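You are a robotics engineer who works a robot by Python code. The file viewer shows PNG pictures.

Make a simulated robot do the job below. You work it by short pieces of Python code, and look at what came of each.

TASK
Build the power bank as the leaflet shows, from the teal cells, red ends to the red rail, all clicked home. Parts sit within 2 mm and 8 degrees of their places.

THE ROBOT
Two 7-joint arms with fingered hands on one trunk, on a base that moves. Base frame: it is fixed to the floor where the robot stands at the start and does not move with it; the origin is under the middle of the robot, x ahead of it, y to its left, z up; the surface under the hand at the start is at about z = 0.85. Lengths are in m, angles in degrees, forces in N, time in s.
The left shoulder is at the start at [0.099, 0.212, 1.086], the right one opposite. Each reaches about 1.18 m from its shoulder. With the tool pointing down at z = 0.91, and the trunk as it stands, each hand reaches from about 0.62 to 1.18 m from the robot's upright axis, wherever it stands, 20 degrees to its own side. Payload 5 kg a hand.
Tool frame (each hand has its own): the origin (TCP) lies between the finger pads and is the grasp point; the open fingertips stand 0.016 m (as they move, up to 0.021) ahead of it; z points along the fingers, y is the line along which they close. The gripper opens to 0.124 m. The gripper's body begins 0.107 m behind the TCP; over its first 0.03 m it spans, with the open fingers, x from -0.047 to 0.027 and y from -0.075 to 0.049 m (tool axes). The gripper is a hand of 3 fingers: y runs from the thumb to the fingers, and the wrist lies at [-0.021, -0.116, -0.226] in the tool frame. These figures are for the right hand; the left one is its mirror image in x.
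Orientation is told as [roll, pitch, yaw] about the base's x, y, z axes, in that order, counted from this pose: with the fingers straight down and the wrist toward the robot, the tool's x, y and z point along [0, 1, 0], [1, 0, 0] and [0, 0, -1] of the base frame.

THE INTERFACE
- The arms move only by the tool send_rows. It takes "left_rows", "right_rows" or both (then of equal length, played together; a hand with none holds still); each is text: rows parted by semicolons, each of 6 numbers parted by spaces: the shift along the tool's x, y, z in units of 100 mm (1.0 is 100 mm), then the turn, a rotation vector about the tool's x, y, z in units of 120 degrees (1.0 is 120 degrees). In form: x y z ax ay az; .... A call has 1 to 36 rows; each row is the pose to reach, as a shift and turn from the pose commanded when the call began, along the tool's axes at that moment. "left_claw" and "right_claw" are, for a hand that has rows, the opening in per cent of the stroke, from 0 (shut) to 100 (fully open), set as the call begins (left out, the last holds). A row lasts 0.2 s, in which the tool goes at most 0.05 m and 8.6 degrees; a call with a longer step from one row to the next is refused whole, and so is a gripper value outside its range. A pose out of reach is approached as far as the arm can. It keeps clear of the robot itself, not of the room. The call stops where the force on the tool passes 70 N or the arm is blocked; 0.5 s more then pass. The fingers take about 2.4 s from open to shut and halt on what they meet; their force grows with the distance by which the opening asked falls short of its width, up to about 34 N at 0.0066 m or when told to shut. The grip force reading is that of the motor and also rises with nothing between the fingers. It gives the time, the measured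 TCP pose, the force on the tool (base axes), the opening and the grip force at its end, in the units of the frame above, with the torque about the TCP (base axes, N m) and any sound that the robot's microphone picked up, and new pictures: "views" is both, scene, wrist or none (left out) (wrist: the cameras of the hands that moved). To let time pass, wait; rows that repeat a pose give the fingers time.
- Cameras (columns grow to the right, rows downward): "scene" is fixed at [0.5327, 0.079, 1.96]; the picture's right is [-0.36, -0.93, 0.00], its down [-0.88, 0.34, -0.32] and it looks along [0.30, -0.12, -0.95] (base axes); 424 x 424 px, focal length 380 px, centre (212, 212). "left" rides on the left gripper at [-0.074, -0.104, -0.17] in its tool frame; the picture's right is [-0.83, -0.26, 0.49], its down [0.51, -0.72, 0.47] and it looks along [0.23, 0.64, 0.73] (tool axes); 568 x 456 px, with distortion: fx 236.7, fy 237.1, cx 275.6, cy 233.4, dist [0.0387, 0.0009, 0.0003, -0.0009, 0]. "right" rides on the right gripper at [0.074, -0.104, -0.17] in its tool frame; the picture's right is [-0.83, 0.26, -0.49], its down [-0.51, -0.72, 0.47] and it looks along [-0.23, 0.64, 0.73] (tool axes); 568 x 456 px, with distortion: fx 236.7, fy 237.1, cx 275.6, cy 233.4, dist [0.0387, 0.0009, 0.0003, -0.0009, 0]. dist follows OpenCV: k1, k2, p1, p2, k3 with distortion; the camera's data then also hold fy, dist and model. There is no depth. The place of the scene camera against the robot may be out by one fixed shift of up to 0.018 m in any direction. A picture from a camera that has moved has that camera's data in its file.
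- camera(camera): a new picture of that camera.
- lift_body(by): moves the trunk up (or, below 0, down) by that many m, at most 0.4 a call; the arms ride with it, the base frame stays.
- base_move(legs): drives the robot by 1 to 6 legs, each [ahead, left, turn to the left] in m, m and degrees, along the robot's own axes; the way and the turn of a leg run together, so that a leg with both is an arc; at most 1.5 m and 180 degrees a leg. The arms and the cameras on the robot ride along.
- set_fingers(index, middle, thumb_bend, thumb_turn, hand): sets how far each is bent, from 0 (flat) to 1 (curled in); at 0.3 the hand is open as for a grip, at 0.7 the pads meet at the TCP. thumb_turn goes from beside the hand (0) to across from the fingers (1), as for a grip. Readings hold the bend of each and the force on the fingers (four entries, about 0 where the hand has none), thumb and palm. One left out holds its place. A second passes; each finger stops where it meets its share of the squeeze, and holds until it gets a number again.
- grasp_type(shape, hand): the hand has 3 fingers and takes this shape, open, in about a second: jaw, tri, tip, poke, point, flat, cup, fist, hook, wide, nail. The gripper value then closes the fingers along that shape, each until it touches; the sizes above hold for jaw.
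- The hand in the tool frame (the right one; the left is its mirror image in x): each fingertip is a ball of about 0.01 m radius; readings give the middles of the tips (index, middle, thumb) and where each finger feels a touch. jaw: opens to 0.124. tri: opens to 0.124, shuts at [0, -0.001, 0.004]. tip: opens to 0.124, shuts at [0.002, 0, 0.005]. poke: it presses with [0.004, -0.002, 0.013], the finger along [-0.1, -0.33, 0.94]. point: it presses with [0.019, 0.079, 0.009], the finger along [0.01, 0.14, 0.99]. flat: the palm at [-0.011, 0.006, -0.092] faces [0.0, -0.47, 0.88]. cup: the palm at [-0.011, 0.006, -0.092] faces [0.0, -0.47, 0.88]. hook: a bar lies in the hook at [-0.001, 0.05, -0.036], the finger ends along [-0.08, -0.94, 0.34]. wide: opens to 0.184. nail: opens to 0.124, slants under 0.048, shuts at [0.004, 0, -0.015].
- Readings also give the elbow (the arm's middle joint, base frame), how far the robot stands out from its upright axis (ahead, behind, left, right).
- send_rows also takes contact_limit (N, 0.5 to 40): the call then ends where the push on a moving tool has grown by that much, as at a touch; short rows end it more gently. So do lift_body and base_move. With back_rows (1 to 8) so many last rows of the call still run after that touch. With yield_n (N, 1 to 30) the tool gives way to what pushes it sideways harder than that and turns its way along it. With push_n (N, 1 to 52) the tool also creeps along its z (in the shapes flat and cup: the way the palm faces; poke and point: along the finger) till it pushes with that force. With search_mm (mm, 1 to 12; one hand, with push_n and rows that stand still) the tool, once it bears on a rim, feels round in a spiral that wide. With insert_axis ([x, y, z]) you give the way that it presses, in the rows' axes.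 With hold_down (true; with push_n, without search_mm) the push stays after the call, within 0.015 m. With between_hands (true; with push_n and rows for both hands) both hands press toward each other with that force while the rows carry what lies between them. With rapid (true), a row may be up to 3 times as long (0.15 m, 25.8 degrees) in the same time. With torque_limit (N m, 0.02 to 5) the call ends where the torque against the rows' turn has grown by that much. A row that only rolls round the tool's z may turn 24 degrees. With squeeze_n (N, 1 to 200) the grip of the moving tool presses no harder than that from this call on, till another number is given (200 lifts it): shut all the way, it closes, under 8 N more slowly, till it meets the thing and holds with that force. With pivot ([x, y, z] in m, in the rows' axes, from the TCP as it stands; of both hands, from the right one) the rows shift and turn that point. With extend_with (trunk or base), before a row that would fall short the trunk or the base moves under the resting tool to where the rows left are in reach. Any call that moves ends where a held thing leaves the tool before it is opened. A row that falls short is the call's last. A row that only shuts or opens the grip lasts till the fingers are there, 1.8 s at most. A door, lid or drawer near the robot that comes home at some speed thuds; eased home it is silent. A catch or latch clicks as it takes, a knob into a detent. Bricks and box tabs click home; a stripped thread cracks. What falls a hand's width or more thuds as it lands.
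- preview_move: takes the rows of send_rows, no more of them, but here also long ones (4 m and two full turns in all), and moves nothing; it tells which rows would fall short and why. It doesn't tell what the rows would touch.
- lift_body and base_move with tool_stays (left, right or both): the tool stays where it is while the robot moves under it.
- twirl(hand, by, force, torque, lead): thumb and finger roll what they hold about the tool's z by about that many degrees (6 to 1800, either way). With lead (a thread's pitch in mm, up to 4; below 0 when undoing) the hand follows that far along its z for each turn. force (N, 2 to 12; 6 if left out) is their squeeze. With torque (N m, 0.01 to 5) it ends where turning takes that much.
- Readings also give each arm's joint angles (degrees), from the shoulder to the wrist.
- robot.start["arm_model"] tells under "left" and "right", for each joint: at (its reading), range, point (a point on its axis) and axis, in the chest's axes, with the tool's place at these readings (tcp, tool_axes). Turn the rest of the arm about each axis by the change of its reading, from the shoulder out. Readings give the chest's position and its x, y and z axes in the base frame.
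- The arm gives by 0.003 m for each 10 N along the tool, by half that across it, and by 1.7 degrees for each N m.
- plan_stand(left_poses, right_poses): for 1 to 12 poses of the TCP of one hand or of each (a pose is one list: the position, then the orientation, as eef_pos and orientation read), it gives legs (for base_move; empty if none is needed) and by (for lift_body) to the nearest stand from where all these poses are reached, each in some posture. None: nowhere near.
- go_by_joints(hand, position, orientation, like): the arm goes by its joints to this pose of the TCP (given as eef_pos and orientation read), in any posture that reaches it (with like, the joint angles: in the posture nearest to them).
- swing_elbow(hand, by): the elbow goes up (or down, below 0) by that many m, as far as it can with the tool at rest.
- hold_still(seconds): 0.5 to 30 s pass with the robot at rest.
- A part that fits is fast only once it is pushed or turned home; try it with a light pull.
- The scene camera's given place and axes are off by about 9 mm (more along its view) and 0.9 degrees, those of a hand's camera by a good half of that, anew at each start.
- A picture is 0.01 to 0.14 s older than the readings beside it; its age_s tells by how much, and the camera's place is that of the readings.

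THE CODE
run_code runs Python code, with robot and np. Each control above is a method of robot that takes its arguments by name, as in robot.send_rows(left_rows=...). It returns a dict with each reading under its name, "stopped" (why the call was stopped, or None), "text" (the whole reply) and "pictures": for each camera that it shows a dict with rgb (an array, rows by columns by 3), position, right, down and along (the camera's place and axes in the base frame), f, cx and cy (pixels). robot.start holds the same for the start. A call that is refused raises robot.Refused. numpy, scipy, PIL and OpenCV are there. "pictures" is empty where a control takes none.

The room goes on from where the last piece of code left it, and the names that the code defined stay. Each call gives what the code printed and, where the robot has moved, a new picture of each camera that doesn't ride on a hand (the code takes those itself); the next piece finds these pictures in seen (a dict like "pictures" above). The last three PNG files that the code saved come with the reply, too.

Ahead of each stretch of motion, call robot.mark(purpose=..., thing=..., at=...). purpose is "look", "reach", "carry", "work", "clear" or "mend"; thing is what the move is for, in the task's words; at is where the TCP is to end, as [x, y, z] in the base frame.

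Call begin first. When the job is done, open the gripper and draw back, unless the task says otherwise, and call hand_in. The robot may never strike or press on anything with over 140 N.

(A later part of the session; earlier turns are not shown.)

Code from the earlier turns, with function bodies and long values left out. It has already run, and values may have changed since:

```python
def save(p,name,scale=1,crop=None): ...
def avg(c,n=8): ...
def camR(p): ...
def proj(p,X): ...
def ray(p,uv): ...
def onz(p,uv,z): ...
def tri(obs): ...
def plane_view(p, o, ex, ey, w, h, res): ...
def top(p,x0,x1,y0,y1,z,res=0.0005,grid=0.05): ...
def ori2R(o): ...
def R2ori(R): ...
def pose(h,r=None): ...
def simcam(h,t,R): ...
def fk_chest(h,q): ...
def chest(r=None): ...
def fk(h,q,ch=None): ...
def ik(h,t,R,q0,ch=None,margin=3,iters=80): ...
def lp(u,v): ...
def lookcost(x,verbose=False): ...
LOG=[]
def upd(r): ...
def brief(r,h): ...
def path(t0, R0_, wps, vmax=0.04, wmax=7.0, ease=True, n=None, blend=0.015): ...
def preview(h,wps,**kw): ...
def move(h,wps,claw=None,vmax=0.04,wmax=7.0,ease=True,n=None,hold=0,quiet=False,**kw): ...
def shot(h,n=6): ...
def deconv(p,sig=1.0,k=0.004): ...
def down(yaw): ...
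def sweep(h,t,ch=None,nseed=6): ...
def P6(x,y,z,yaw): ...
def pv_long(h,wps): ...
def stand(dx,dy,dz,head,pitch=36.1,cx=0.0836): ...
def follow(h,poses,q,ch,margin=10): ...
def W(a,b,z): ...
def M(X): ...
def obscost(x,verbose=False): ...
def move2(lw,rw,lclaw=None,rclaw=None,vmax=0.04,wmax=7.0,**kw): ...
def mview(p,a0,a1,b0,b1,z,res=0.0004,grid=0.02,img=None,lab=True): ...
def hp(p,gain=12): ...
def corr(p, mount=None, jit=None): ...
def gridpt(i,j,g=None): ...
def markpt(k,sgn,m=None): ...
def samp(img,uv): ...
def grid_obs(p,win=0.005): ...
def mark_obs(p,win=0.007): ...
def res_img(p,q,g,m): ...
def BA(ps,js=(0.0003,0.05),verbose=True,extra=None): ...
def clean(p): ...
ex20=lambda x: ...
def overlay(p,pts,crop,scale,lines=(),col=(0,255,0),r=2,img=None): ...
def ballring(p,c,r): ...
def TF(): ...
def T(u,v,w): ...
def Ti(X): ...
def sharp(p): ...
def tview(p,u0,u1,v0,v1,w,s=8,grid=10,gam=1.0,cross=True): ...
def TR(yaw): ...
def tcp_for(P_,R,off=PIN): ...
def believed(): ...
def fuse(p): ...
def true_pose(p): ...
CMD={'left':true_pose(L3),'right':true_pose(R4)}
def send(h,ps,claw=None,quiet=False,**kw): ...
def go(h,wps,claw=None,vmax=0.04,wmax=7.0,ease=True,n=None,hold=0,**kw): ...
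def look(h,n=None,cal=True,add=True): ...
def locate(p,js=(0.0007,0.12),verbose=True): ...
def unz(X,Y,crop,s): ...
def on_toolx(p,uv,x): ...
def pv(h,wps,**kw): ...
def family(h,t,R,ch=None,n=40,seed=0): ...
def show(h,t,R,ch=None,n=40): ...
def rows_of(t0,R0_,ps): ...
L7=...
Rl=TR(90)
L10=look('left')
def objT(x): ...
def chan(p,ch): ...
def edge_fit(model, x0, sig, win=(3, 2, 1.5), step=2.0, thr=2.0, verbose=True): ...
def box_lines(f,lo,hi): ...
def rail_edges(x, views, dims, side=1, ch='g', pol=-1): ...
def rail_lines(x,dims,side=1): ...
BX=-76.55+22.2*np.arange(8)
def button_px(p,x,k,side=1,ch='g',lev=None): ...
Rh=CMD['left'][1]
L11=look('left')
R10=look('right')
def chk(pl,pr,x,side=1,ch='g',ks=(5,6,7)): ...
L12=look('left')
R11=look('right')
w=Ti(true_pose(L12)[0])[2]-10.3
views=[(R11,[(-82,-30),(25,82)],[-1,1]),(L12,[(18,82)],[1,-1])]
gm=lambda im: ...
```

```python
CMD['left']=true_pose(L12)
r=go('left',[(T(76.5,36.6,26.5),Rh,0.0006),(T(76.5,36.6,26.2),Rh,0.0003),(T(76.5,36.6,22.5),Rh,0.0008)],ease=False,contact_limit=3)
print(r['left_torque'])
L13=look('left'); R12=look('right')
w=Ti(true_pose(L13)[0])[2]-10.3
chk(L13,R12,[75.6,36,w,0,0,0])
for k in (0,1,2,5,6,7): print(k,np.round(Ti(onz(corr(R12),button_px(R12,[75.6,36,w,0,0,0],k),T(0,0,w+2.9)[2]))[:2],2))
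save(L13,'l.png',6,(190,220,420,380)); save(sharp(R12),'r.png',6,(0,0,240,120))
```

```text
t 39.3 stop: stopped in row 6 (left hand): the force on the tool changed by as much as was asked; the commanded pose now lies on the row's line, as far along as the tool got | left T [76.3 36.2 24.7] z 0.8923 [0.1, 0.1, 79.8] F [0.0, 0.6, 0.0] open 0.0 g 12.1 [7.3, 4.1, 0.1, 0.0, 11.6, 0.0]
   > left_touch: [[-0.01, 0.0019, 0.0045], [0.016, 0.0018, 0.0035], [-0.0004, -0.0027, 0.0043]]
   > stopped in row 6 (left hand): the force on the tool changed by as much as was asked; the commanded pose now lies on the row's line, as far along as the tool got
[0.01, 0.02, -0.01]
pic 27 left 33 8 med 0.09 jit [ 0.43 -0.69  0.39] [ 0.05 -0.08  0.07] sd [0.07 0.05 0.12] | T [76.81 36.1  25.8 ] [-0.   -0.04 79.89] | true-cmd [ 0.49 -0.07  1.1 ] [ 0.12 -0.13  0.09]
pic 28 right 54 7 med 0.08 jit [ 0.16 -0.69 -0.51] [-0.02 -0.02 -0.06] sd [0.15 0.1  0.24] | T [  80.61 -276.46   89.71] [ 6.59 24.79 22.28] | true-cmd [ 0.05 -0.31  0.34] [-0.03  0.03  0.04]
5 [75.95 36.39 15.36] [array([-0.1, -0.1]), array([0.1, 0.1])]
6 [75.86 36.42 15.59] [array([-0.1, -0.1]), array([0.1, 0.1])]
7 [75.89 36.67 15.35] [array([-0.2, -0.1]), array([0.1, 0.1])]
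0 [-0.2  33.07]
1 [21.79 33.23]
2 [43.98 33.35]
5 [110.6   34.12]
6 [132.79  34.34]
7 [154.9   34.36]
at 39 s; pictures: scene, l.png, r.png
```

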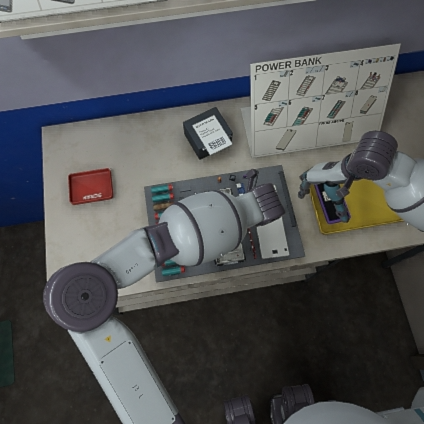

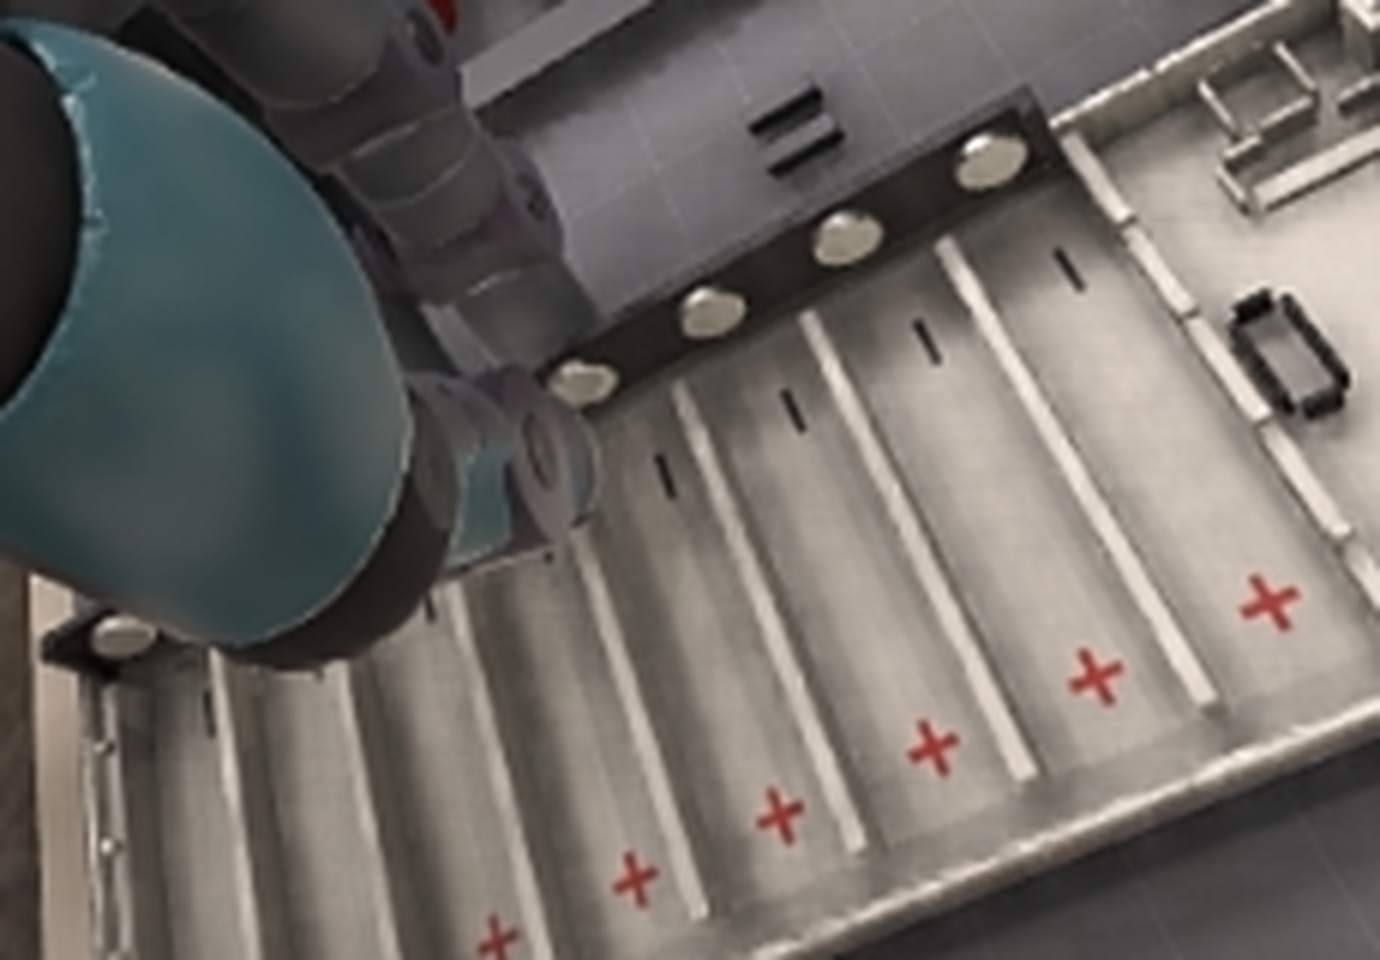

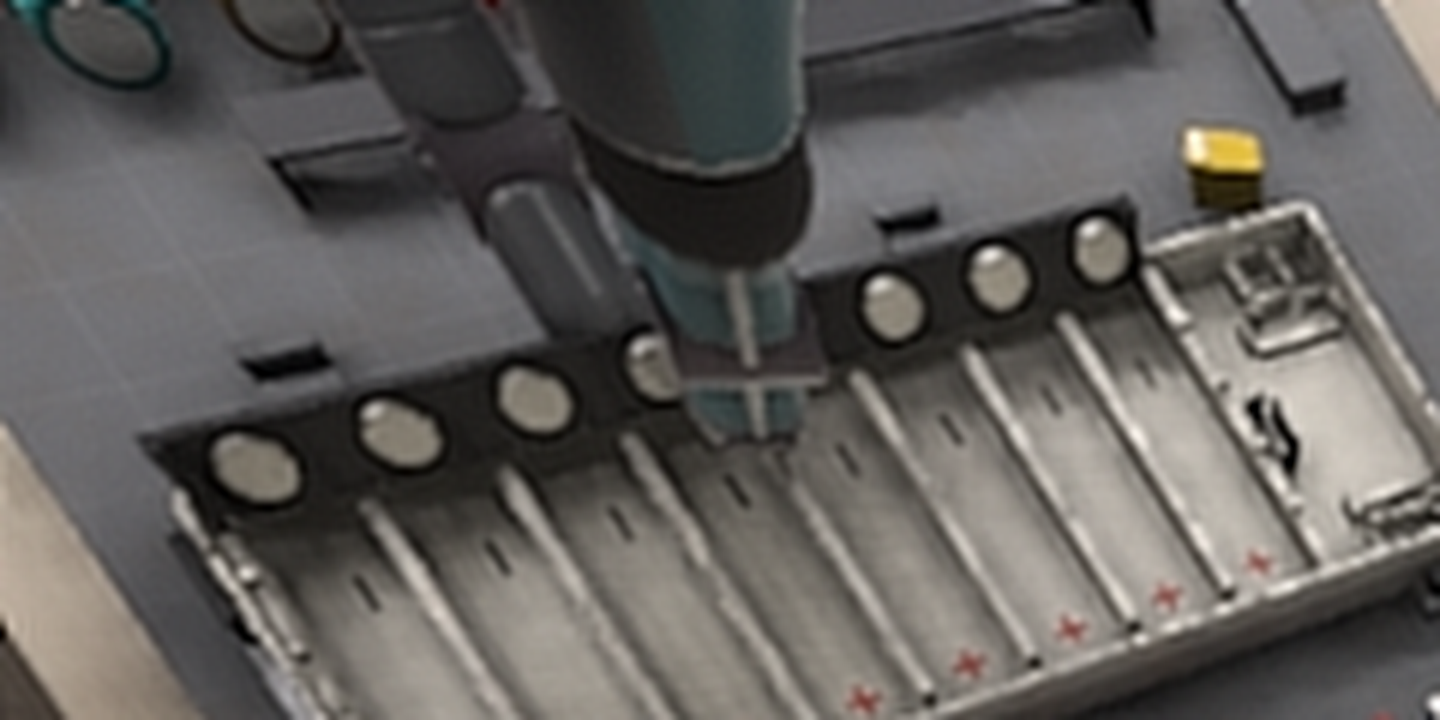

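```python
CMD['left']=true_pose(L13)
r=go('left',[(CMD['left'][0],Rh)],n=3,claw=7)
L14=look('left'); R13=look('right')
chk(L14,R13,[75.6,36,7.6,0,0,0])
for k in (0,1,2,5,6,7): print(k,np.round(Ti(onz(corr(R13),button_px(R13,[75.6,36,7.6,0,0,0],k),T(0,0,7.6+2.9)[2]))[:2],2))
save(L14,'l.png',6,(190,220,420,380)); save(sharp(R13),'r.png',6,(0,0,240,120))
```

```text
t 41.2 stop: None | left T [76.3 35.9 24.7] z 0.8923 [0.0, 0.1, 79.8] F [1.2, -1.0, 2.2] open 0.0086 g 0.1 [0.0, 0.0, 0.1, 0.1, 2.3, 0.1]
   > left_touch: [-, -, [-0.0025, -0.02, 0.0154]]
pic 29 left 34 8 med 0.07 jit [ 0.41 -0.65  0.39] [ 0.05 -0.04  0.06] sd [0.07 0.05 0.12] | T [76.68 35.85 25.84] [-0.04 -0.01 79.87] | true-cmd [-0.13 -0.26  0.04] [-0.12 -0.03 -0.05]
pic 30 right 56 6 med 0.08 jit [ 0.07 -0.66 -0.53] [-0.01 -0.04 -0.07] sd [0.15 0.1  0.26] | T [  80.36 -276.57   89.85] [ 6.58 24.75 22.26] | true-cmd [-0.2  -0.42  0.47] [-0.02 -0.    0.03]
5 [75.7  35.34  7.19] [array([-0.1, -0.1]), array([0.1, 0.1])]
6 [75.75 35.37  7.09] [array([-0.3, -0.1]), array([0.2, 0.2])]
7 [75.69 35.28  7.28] [array([-0.3, -0.1]), array([0.2, 0.1])]
0 [-0.27 32.79]
1 [21.85 32.76]
2 [43.91 32.49]
5 [110.28  32.8 ]
6 [132.41  32.86]
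7 [154.59  32.88]
at 41 s; pictures: scene, l.png, r.png
```

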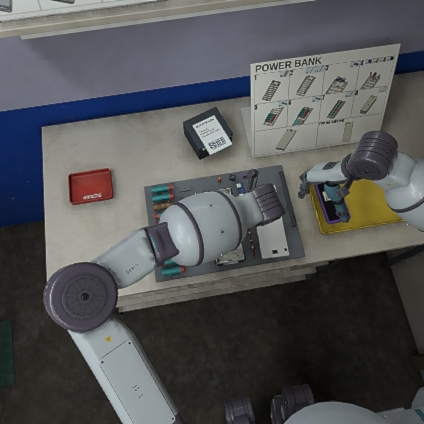

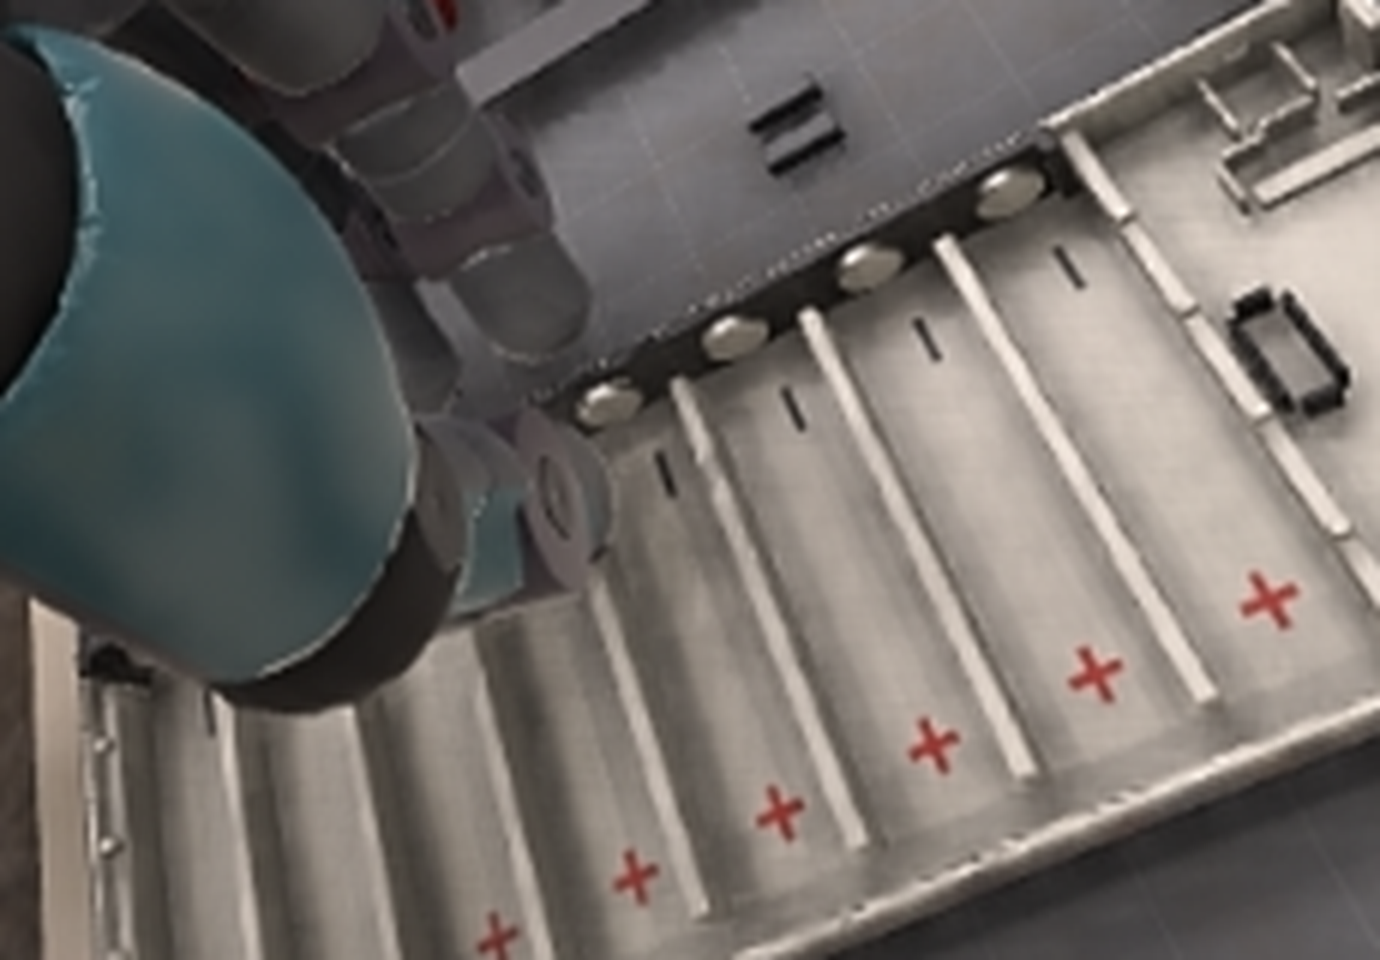

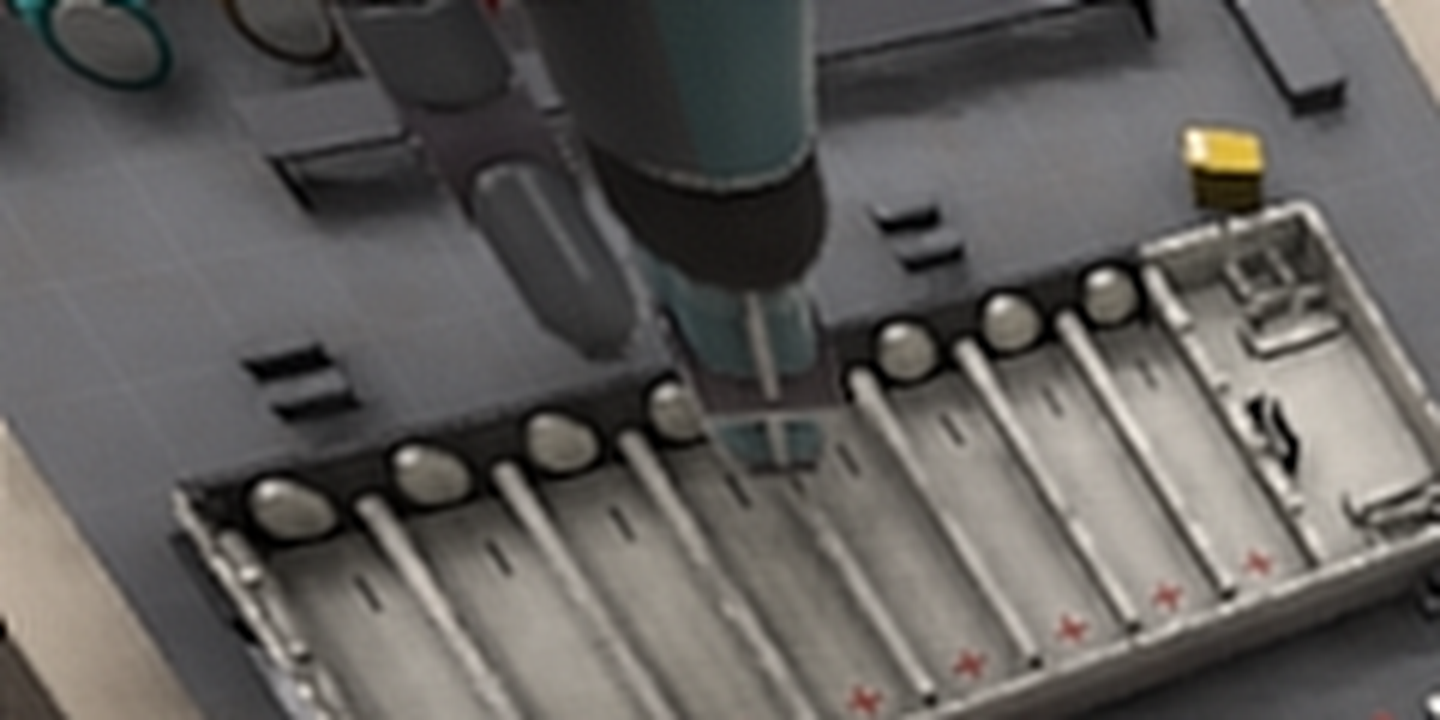

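```python
CMD['left']=true_pose(L14)
robot.mark(purpose='work',thing='the black rail',at=[float(v) for v in T(79,21.7,30.5)])
r=go('left',[(T(76.7,35.8,34.5),Rl,0.005),(T(79,21.7,34.5),Rl,0.006),(T(79,21.7,33),Rl,0.003)])
r=go('left',[CMD['left']],n=8,push_n=12)
print(r['left_fingertips'],r['left_torque'])
L15=look('left'); R14=look('right')
chk(L15,R14,[75.6,35.4,7.6,0,0,0])
save(L15,'l.png',6,(190,200,420,360)); save(sharp(R14),'r.png',6,(0,0,240,120))
```

```text
t 42.9 stop: None | left T [77.7 23.1 33. ] z 0.9006 [0.1, 0.0, 79.8] F [-0.5, -0.8, -0.1] open 0.0075 g 0.1 [0.0, 0.0, 0.1, 0.0, 0.1, 0.0]
t 44.6 stop: None | left T [78.4 23.7 30.4] z 0.898 [-0.2, -0.3, 79.8] F [2.2, 1.3, 11.6] open 0.0086 g 0.1 [0.3, 12.2, 0.0, 0.0, 0.0, 0.0]
   > left_mean force: [0.47, 1.6, 10.03]
   > left_touch: [[-0.0086, 0.0131, 0.0145], [0.0099, 0.009, 0.0136], -]
   > right_mean force: [0.23, 0.23, 0.1]
[[-0.0094, 0.014, 0.0045], [0.0156, 0.0129, 0.0036], [-0.0005, -0.0157, 0.0043]] [0.14, 0.07, -0.04]
pic 31 left 35 8 med 0.06 jit [ 0.58 -0.99  0.27] [0.09 0.08 0.01] sd [0.07 0.06 0.12] | T [78.79 23.26 30.62] [-0.03 -0.41 79.84] | true-cmd [ 0.4  -0.48  0.22] [0.14 0.15 0.05]
pic 32 right 53 6 med 0.08 jit [ 0.35 -0.21  0.6 ] [-0.02 -0.02  0.  ] sd [0.16 0.11 0.25] | T [  79.81 -276.51   90.47] [ 6.59 24.78 22.27] | true-cmd [-0.76 -0.37  1.1 ] [-0.03  0.02  0.03]
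5 [75.82 35.12  6.73] [array([-0.3, -0.2]), array([0.2, 0.2])]
6 [75.78 35.12  6.84] [array([-0.3, -0.1]), array([0.2, 0.2])]
7 [75.55 34.61  7.54] [array([-0.2, -0.1]), array([0.1, 0.1])]
at 45 s; pictures: scene, l.png, r.png
```

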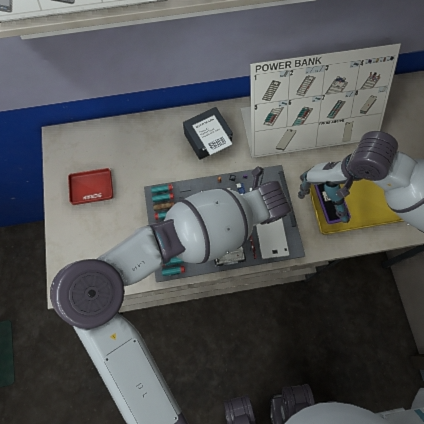

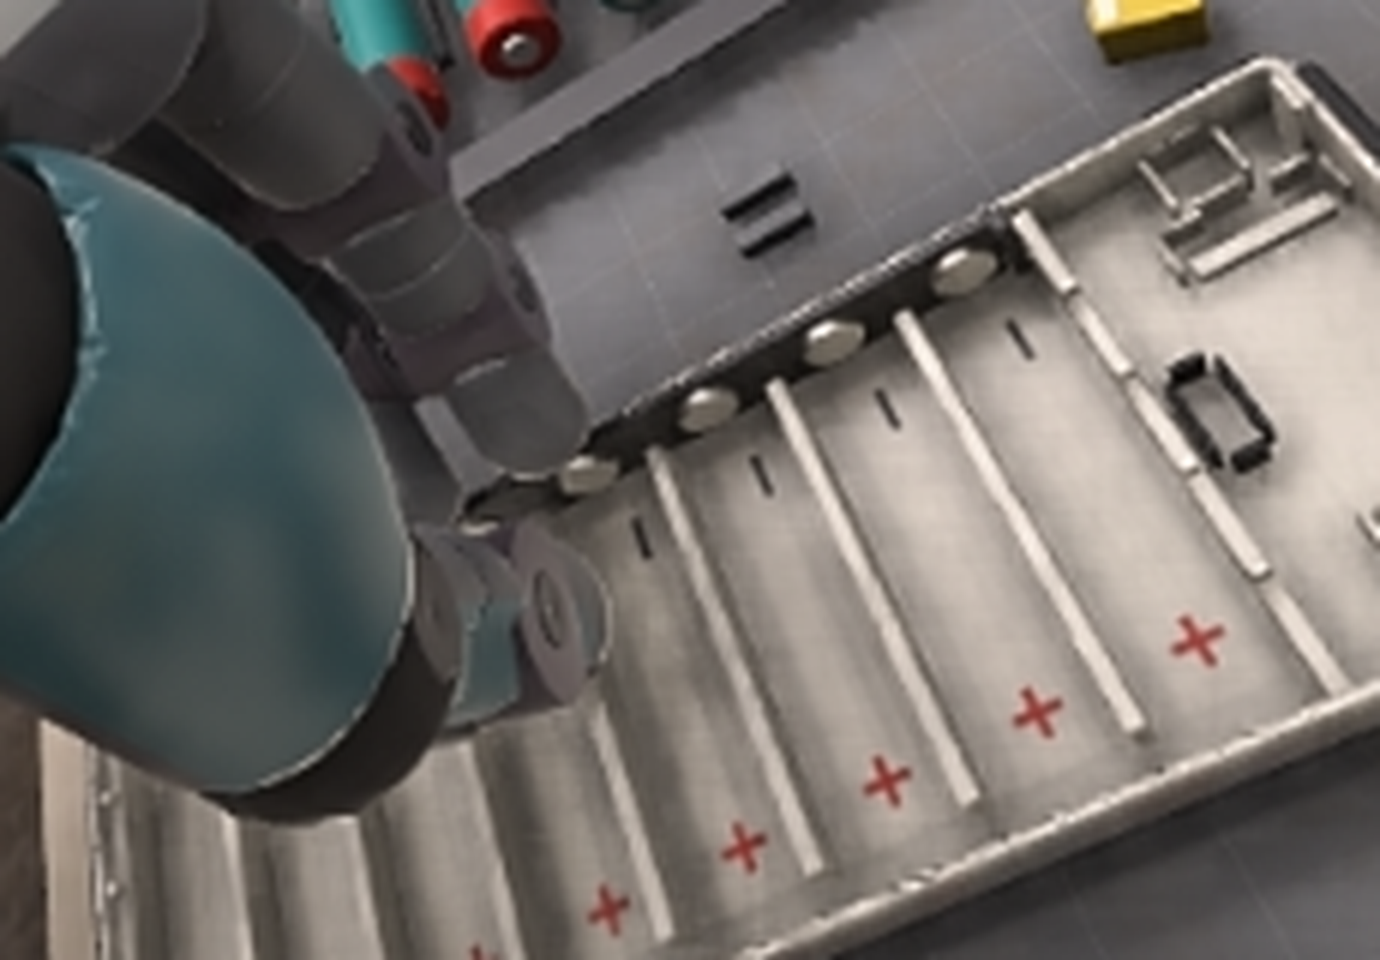

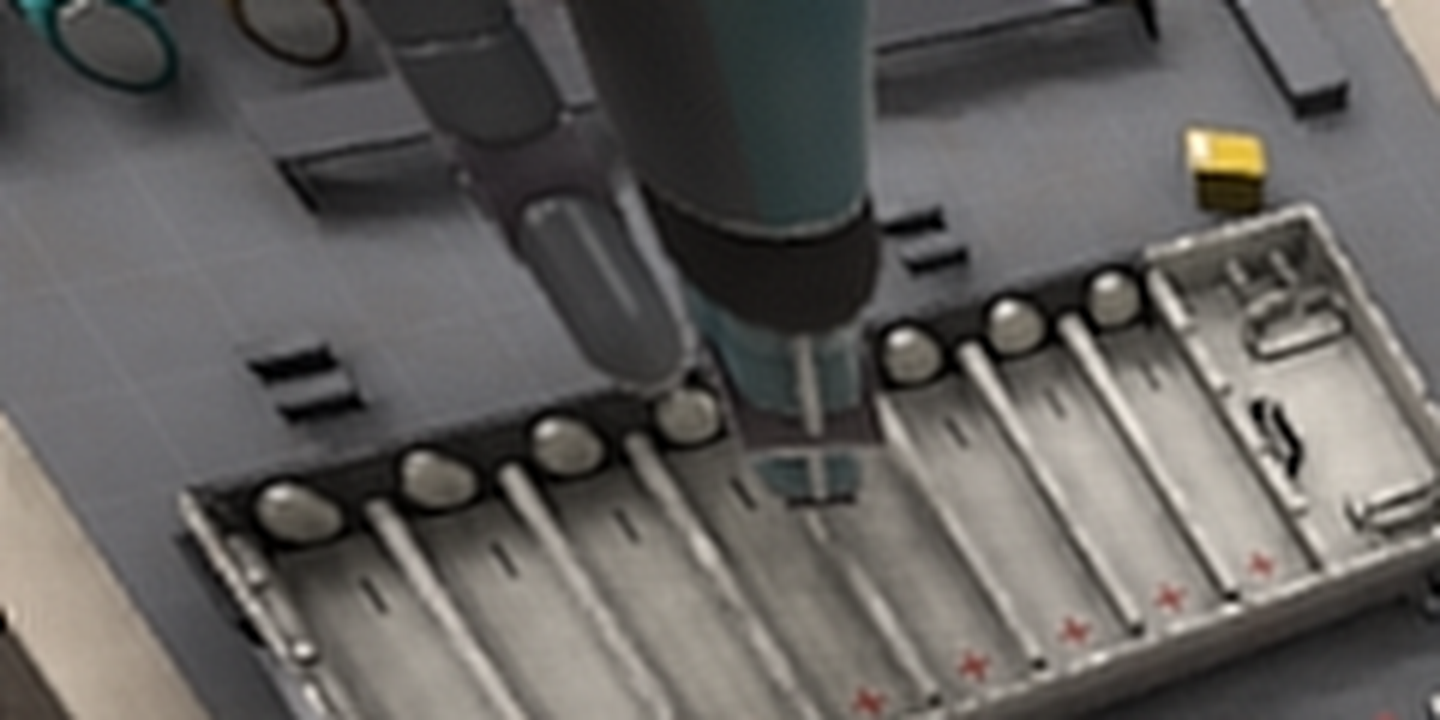

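```python
print(LOG[-1]['text']); print(set(k for l in LOG for k in l)-set(robot.start))
print([ (i,l['time_s']) for i,l in enumerate(LOG) if 'click' in l['text'] or 'sound' in l['text']])
save(np.vstack([np.hstack([tview(p,125,175,22,46,w,s=16,gam=0.7,grid=5) for p,w in ((L15,14.8),(L15,0),(L7,0),(L14,14.8))])]),'l.png')
print(Ti(corr(L15)['position']))
```

```text
time_s: 44.6
left_eef_pos: [0.8168, -0.0425, 0.898]
left_orientation: [-0.2, -0.3, 79.8]
left_ft_force: [2.2, 1.3, 11.6]
left_mean force: [0.47, 1.6, 10.03]
left_torque: [0.14, 0.07, -0.04]
left_opening: 0.0086
left_gripper_force: 0.1
left_shape: jaw
left_bend: [0.67, 0.69, 0.67, 1.0]
left_finger forces: [0.3, 12.2, 0.0, 0.0, 0.0, 0.0]
left_fingertips: [[-0.0094, 0.014, 0.0045], [0.0156, 0.0129, 0.0036], [-0.0005, -0.0157, 0.0043]]
left_touch: [[-0.0086, 0.0131, 0.0145], [0.0099, 0.009, 0.0136], -]
left_joint angles: [151.3, 22.6, -116.4, 104.5, 99.1, -105.6, 163.5]
left_elbow: [0.6935, 0.2567, 1.2626]
right_eef_pos: [0.7635, -0.3378, 0.9574]
right_orientation: [6.6, 24.8, 22.3]
right_ft_force: [0.0, -0.2, -0.2]
right_mean force: [0.23, 0.23, 0.1]
right_torque: [-0.01, 0.03, 0.01]
right_opening: 0.1236
right_gripper_force: 0.1
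right_shape: jaw
right_bend: [0.3, 0.3, 0.3, 0.97]
right_finger forces: [0.0, 0.1, 0.1, 0.0, 0.0, 0.1]
right_fingertips: [[0.0091, 0.0708, 0.0035], [-0.0163, 0.072, 0.0048], [0.0004, -0.0727, 0.0011]]
right_joint angles: [115.8, 49.7, -61.1, 104.0, -90.8, 98.5, -156.6]
right_elbow: [0.445, -0.6357, 1.0438]
left joints allow a turn about the tool's z of: [330.0, -10.0]
trunk travel left (down, up): [-0.274, 0.289]
robot x, y, heading: [0.1159, -0.0119, -10.5]
stands out: [0.8, 0.298, 0.45, 0.65]
chest position: [0.1992, -0.0252, 1.0973]
chest axes: [[0.7948, -0.1438, -0.5896], [0.1781, 0.984, 0.0], [0.5802, -0.105, 0.8077]]
{'left_mean force', 'stopped in row 6 (left hand)', "left joints allow a turn about the tool's z of", 'stopped in row 9 (left hand)', 'left_touch', 'right_mean force', "right joints allow a turn about the tool's z of"}
[]
[153.9121 -78.938  203.3893]
at 45 s; pictures: l.png
```

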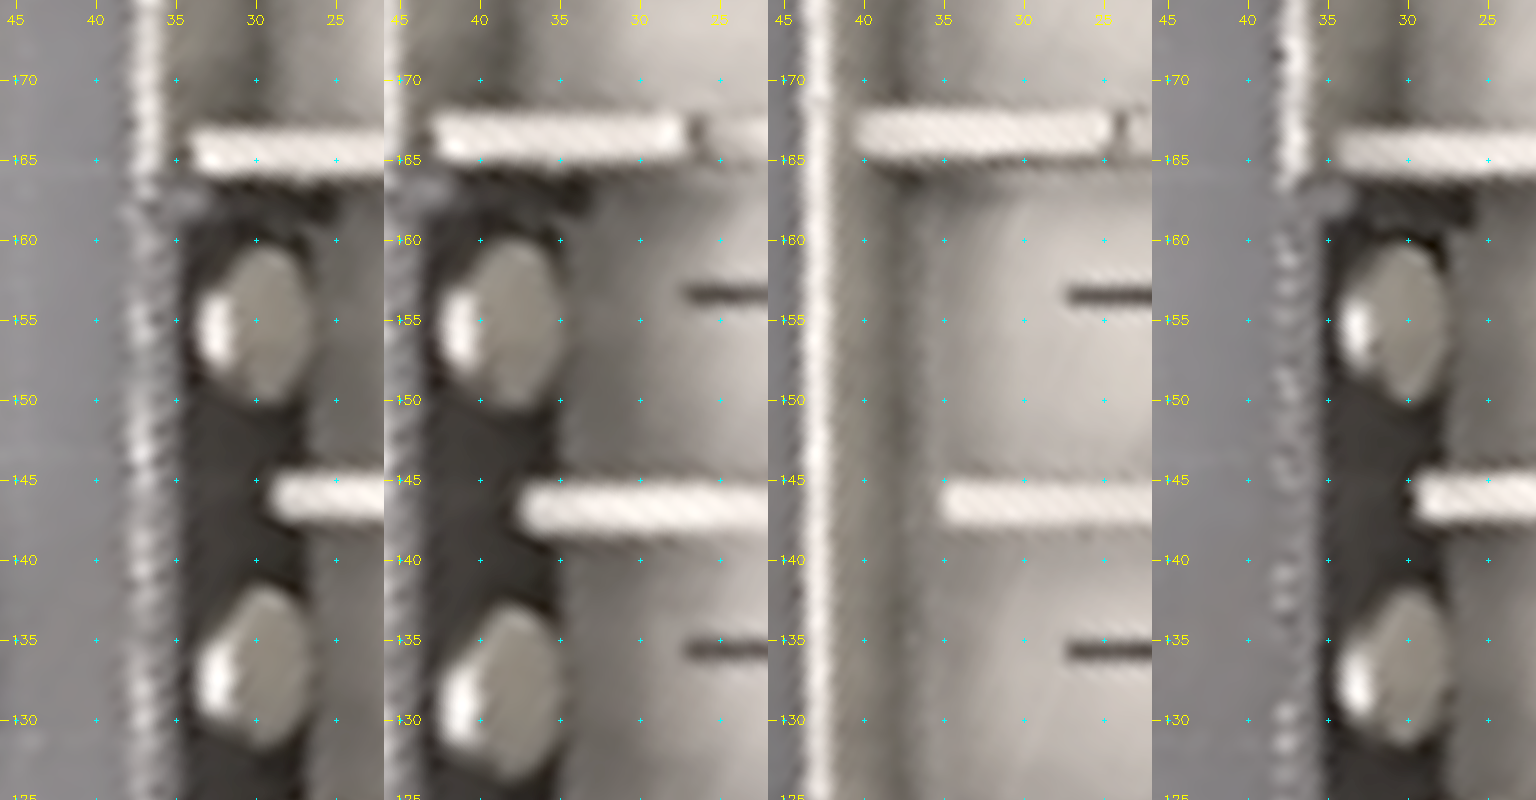

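```python
r=go('left',[CMD['left']],n=8,push_n=28)
print(r['left_fingertips'],r['left_torque'])
L16=look('left'); R15=look('right')
chk(L16,R15,[75.6,35.4,7.6,0,0,0])
save(np.vstack([np.hstack([tview(p,125,175,22,46,w,s=16,gam=0.7,grid=5) for p,w in ((L16,14.8),(L16,0),(L15,14.8),(L15,0))])]),'l.png'); save(sharp(R15),'r.png',6,(0,0,240,120))
```

```text
t 46.5 stop: None | left T [78.3 23.9 30.1] z 0.8977 [0.0, -0.6, 79.8] F [2.5, 2.6, 28.8] open 0.0085 g 0.0 [1.1, 27.5, 0.1, 0.1, 0.1, 0.0]
   > left_mean force: [2.73, 3.58, 25.97]
   > left_touch: [[-0.0095, 0.0116, 0.0138], [0.0101, 0.0085, 0.0138], -]
   > right_mean force: [0.05, 0.29, 0.04]
[[-0.0094, 0.014, 0.0045], [0.0147, 0.0118, 0.0043], [-0.0005, -0.0157, 0.0043]] [0.32, 0.18, -0.01]
pic 33 left 38 8 med 0.08 jit [ 0.56 -0.68  0.62] [ 0.14 -0.    0.04] sd [0.07 0.06 0.12] | T [78.77 23.45 30.36] [ 0.04 -0.73 79.87] | true-cmd [ 0.51 -0.47  0.27] [0.13 0.02 0.07]
pic 34 right 55 6 med 0.09 jit [ 0.38 -0.1  -0.25] [-0.02 -0.05 -0.02] sd [0.15 0.11 0.25] | T [  78.91 -276.38   91.15] [ 6.54 24.75 22.25] | true-cmd [-1.65 -0.23  1.77] [-0.05 -0.02  0.03]
5 [75.7  34.93  6.79] [array([-0.3, -0.2]), array([0.3, 0.3])]
6 [75.65 34.81  7.02] [array([-0.3, -0.2]), array([0.2, 0.2])]
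7 [75.49 34.86  7.28] [array([-0.2, -0.1]), array([0.2, 0.1])]
at 47 s; pictures: scene, l.png, r.png
```

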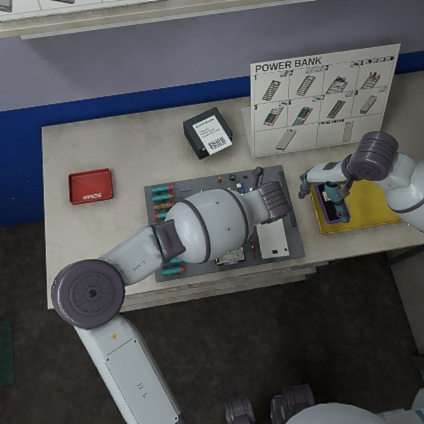

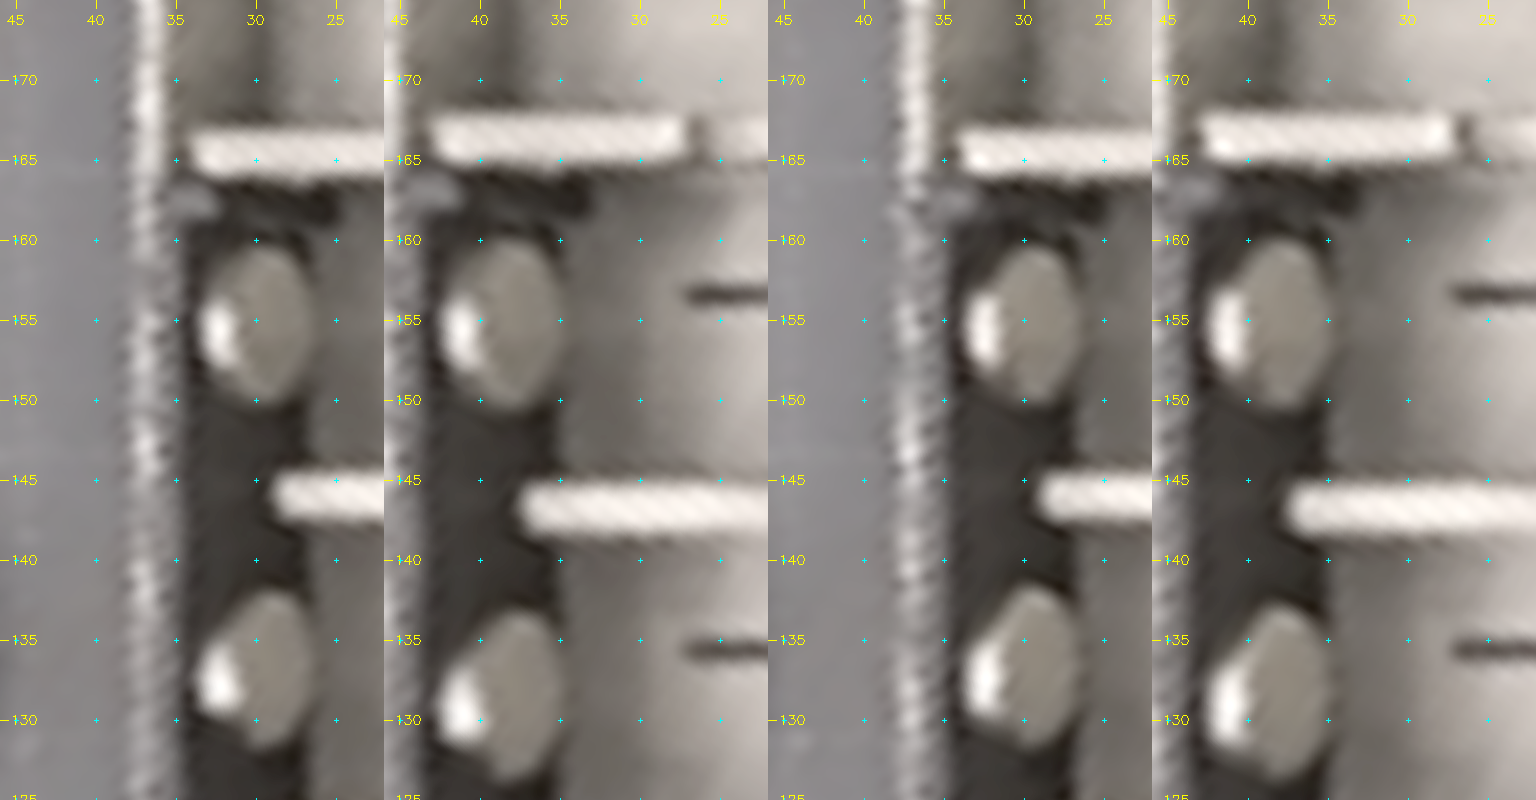

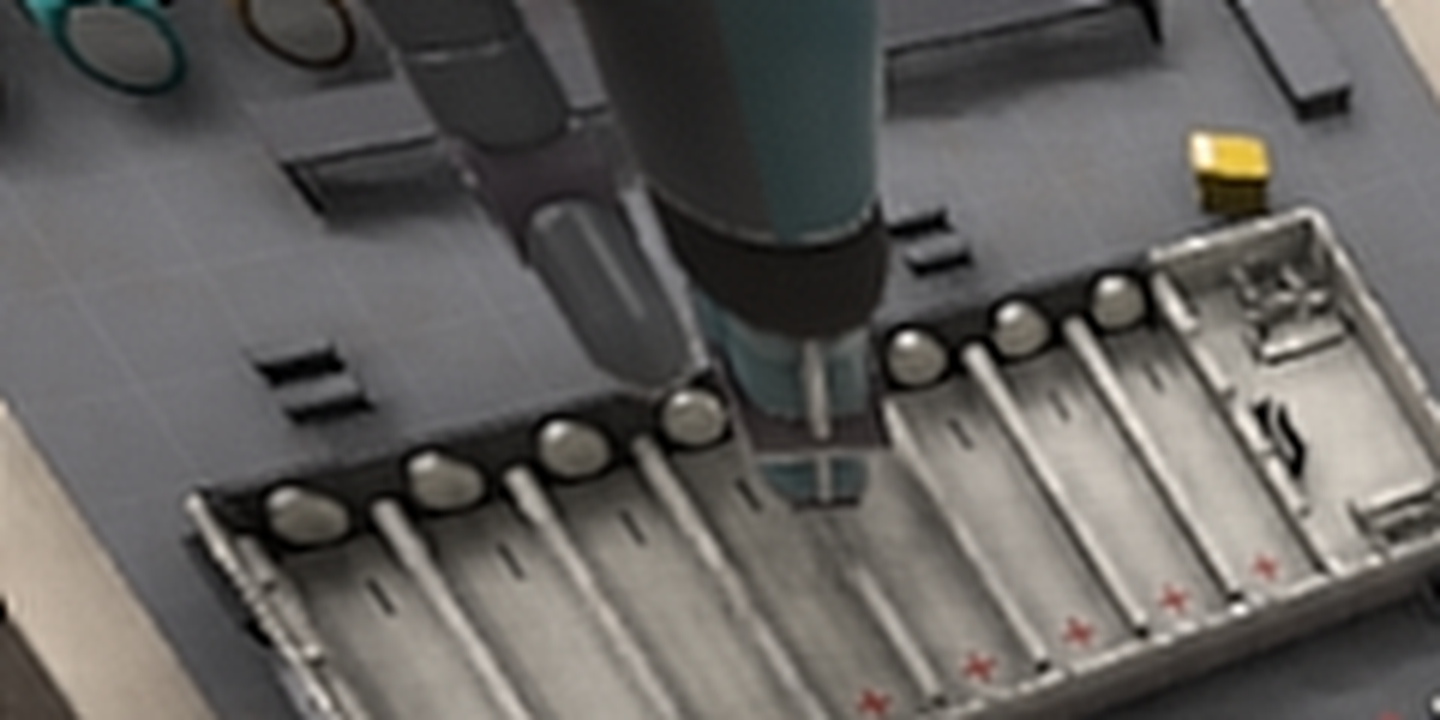

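```python
t0,R0_=CMD['left']
r=go('left',[(t0,R0_)],n=4,push_n=3)
La=look('left',add=False)
t0,R0_=CMD['left']; o,eu,ev=TF()
r=go('left',[(t0+0.0022*eu+0.0008*ev,R0_)],n=4,push_n=3,ease=False)
Lb=look('left',add=False)
CMD['left']=true_pose(Lb)
r=go('left',[(T(80,23.5,40),Rl)],vmax=0.006)
L17=look('left'); R16=look('right')
for nm,p in (('released',L14),('12N',L15),('28N',L16),('3N',La),('drag',Lb),('off',L17)):
    print(nm,[np.round(Ti(onz(corr(p),button_px(p,[75.6,35.4,7.2,0,0,0],k),T(0,0,10)[2]))[:2],2) for k in (5,6,7)])
for nm,p in (('released',R13),('12N',R14),('28N',R15),('off',R16)):
    print(nm,[np.round(Ti(onz(corr(p),button_px(p,[75.6,35.4,7.2,0,0,0],k),T(0,0,10)[2]))[:2],2) for k in (0,1,2,5,6,7)])
save(np.hstack([tview(p,125,175,22,46,14.8,s=16,gam=0.7,grid=5) for p in (L14,La,Lb,L17)]),'l.png')
```

```text
t 47.8 stop: None | left T [78.7 23.4 32.1] z 0.8997 [0.1, -0.1, 79.7] F [0.1, 0.1, -0.1] open 0.009 g 0.1 [0.0, 0.0, 0.0, 0.1, 0.1, 0.1]
   > left_mean force: [0.72, -1.3, 9.98]
   > right_mean force: [-0.01, 0.18, 0.34]
pic 35 left 35 8 med 0.12 jit [ 1.22 -1.23 -0.04] [ 0.23 -0.1   0.11] sd [0.08 0.07 0.12] | T [79.4  22.59 31.83] [ 0.03 -0.37 79.93] | true-cmd [ 0.74 -0.8  -0.27] [ 0.25 -0.12  0.23]
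t 49.1 stop: None | left T [80.6 24.4 30.2] z 0.8978 [0.2, -0.2, 79.7] F [-0.4, 4.6, 2.6] open 0.0093 g 0.0 [0.4, 5.2, 0.1, 0.1, 0.1, 0.1]
   > left_touch: [[-0.009, 0.0107, 0.013], [0.0205, 0.0109, 0.0131], -]
pic 36 left 36 8 med 0.12 jit [ 0.89 -0.26  0.09] [ 0.08 -0.02  0.03] sd [0.07 0.06 0.12] | T [80.81 24.69 29.92] [ 0.15 -0.28 79.78] | true-cmd [ 0.19  0.34 -0.27] [ 0.07 -0.06  0.08]
t 50.2 stop: None | left T [80.1 23.9 38.8] z 0.9064 [0.1, -0.2, 79.6] F [0.1, 4.8, 0.7] open 0.008 g 0.0 [0.0, 4.5, 0.0, 0.0, 0.1, 0.0]
   > left_touch: [-, [0.0207, 0.01, 0.0144], -]
pic 37 left 29 8 med 0.10 jit [ 1.15 -0.62 -0.6 ] [ 0.28 -0.3   0.09] sd [0.08 0.07 0.13] | T [80.94 23.67 37.96] [-0.19 -0.53 79.79] | true-cmd [ 0.94  0.17 -2.04] [ 0.48 -0.28  0.15]
pic 38 right 52 7 med 0.12 jit [-0.4  -0.95 -0.22] [ 0.08 -0.15  0.03] sd [0.15 0.11 0.26] | T [  80.48 -276.39   89.  ] [ 6.63 24.63 22.33] | true-cmd [-0.08 -0.24 -0.37] [ 0.06 -0.1   0.08]
released [array([110.63,  32.66]), array([132.93,  32.6 ]), array([155.01,  32.75])]
12N [array([110.85,  32.22]), array([132.92,  32.39]), array([154.79,  32.4 ])]
28N [array([110.74,  32.04]), array([132.79,  32.13]), array([154.77,  32.42])]
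3N [array([110.51,  33.05]), array([132.48,  33.18]), array([154.62,  33.23])]
drag [array([110.55,  31.82]), array([132.7 ,  32.06]), array([154.82,  32.2 ])]
off [array([111.46,  31.94]), array([132.57,  31.96]), array([155.17,  31.85])]
released [array([-0.33, 33.24]), array([21.82, 33.23]), array([43.93, 32.96]), array([110.41,  33.26]), array([132.58,  33.3 ]), array([154.8 ,  33.32])]
12N [array([-0.53, 32.88]), array([21.56, 32.57]), array([43.81, 32.77]), array([110.37,  32.8 ]), array([132.54,  32.85]), array([154.82,  32.89])]
28N [array([-0.52, 32.74]), array([21.58, 32.69]), array([43.71, 32.75]), array([110.24,  32.75]), array([132.47,  32.75]), array([154.62,  32.96])]
off [array([-0.34, 30.44]), array([21.63, 30.28]), array([43.27, 30.27]), array([109.28,  29.75]), array([131.74,  30.03]), array([152.92,  29.99])]
at 50 s; pictures: scene, l.png
```

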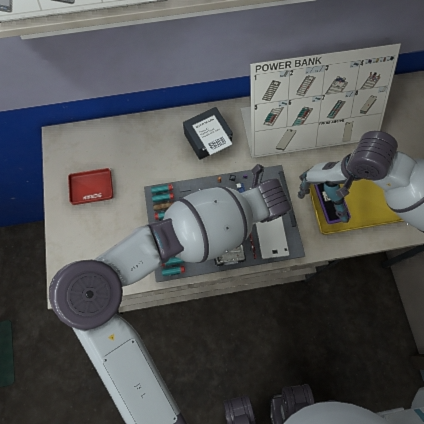

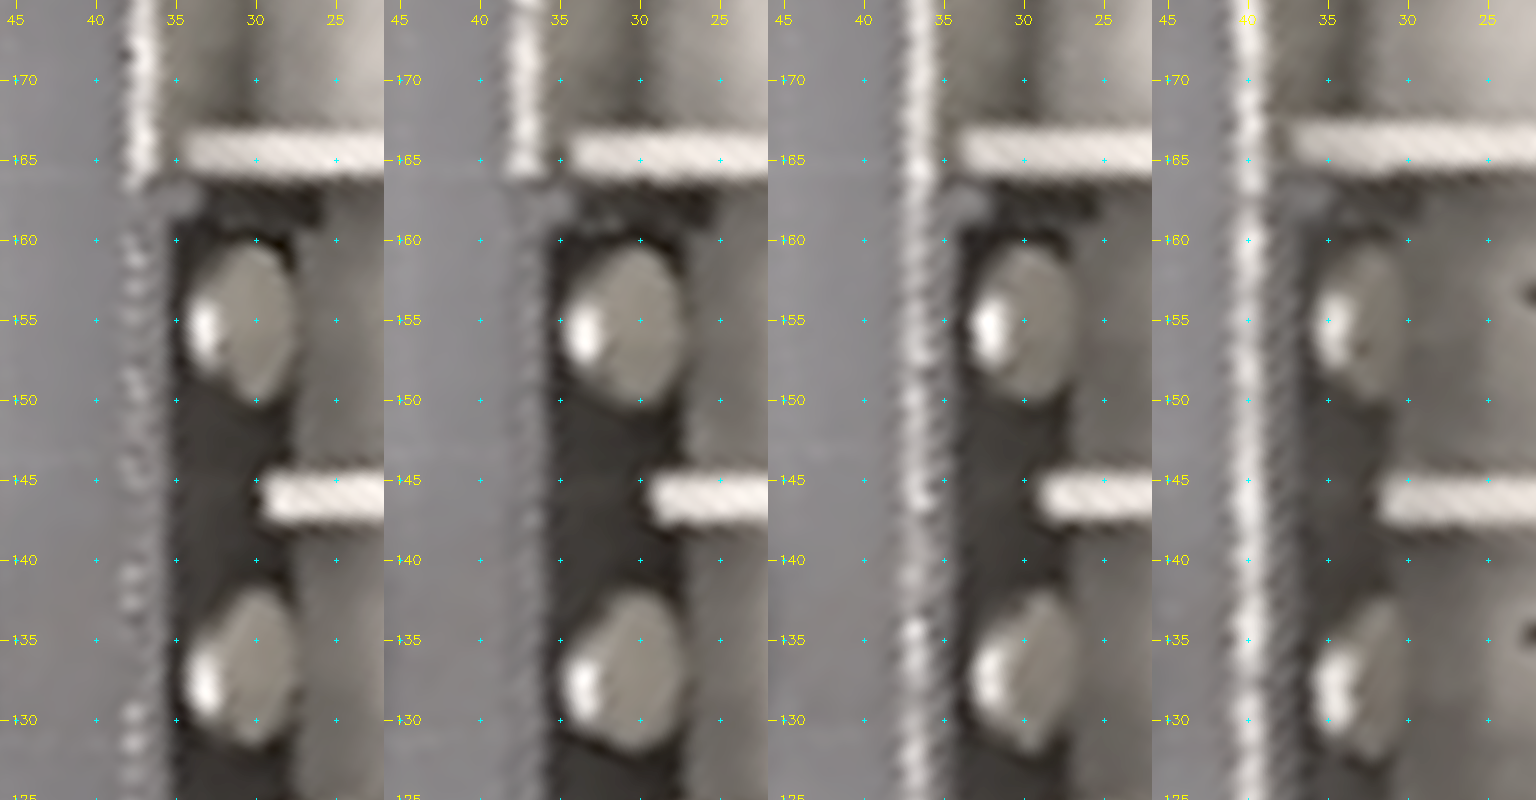

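```python
print(LOG[-1]['left_torque'],LOG[-1]['left_fingertips'])
save(L17,'l.png',5,(170,190,470,420)); save(sharp(R16),'r.png',6,(0,0,270,170))
save(overlay(corr(R16),[],(70,30,170,110),12,img=gm(sharp(R16))),'r2.png')
```

```text
[0.11, 0.05, -0.07] [[-0.0077, 0.0129, 0.0047], [0.0155, 0.0141, 0.0049], [-0.0005, -0.0157, 0.0043]]
at 50 s; pictures: l.png, r.png, r2.png
```

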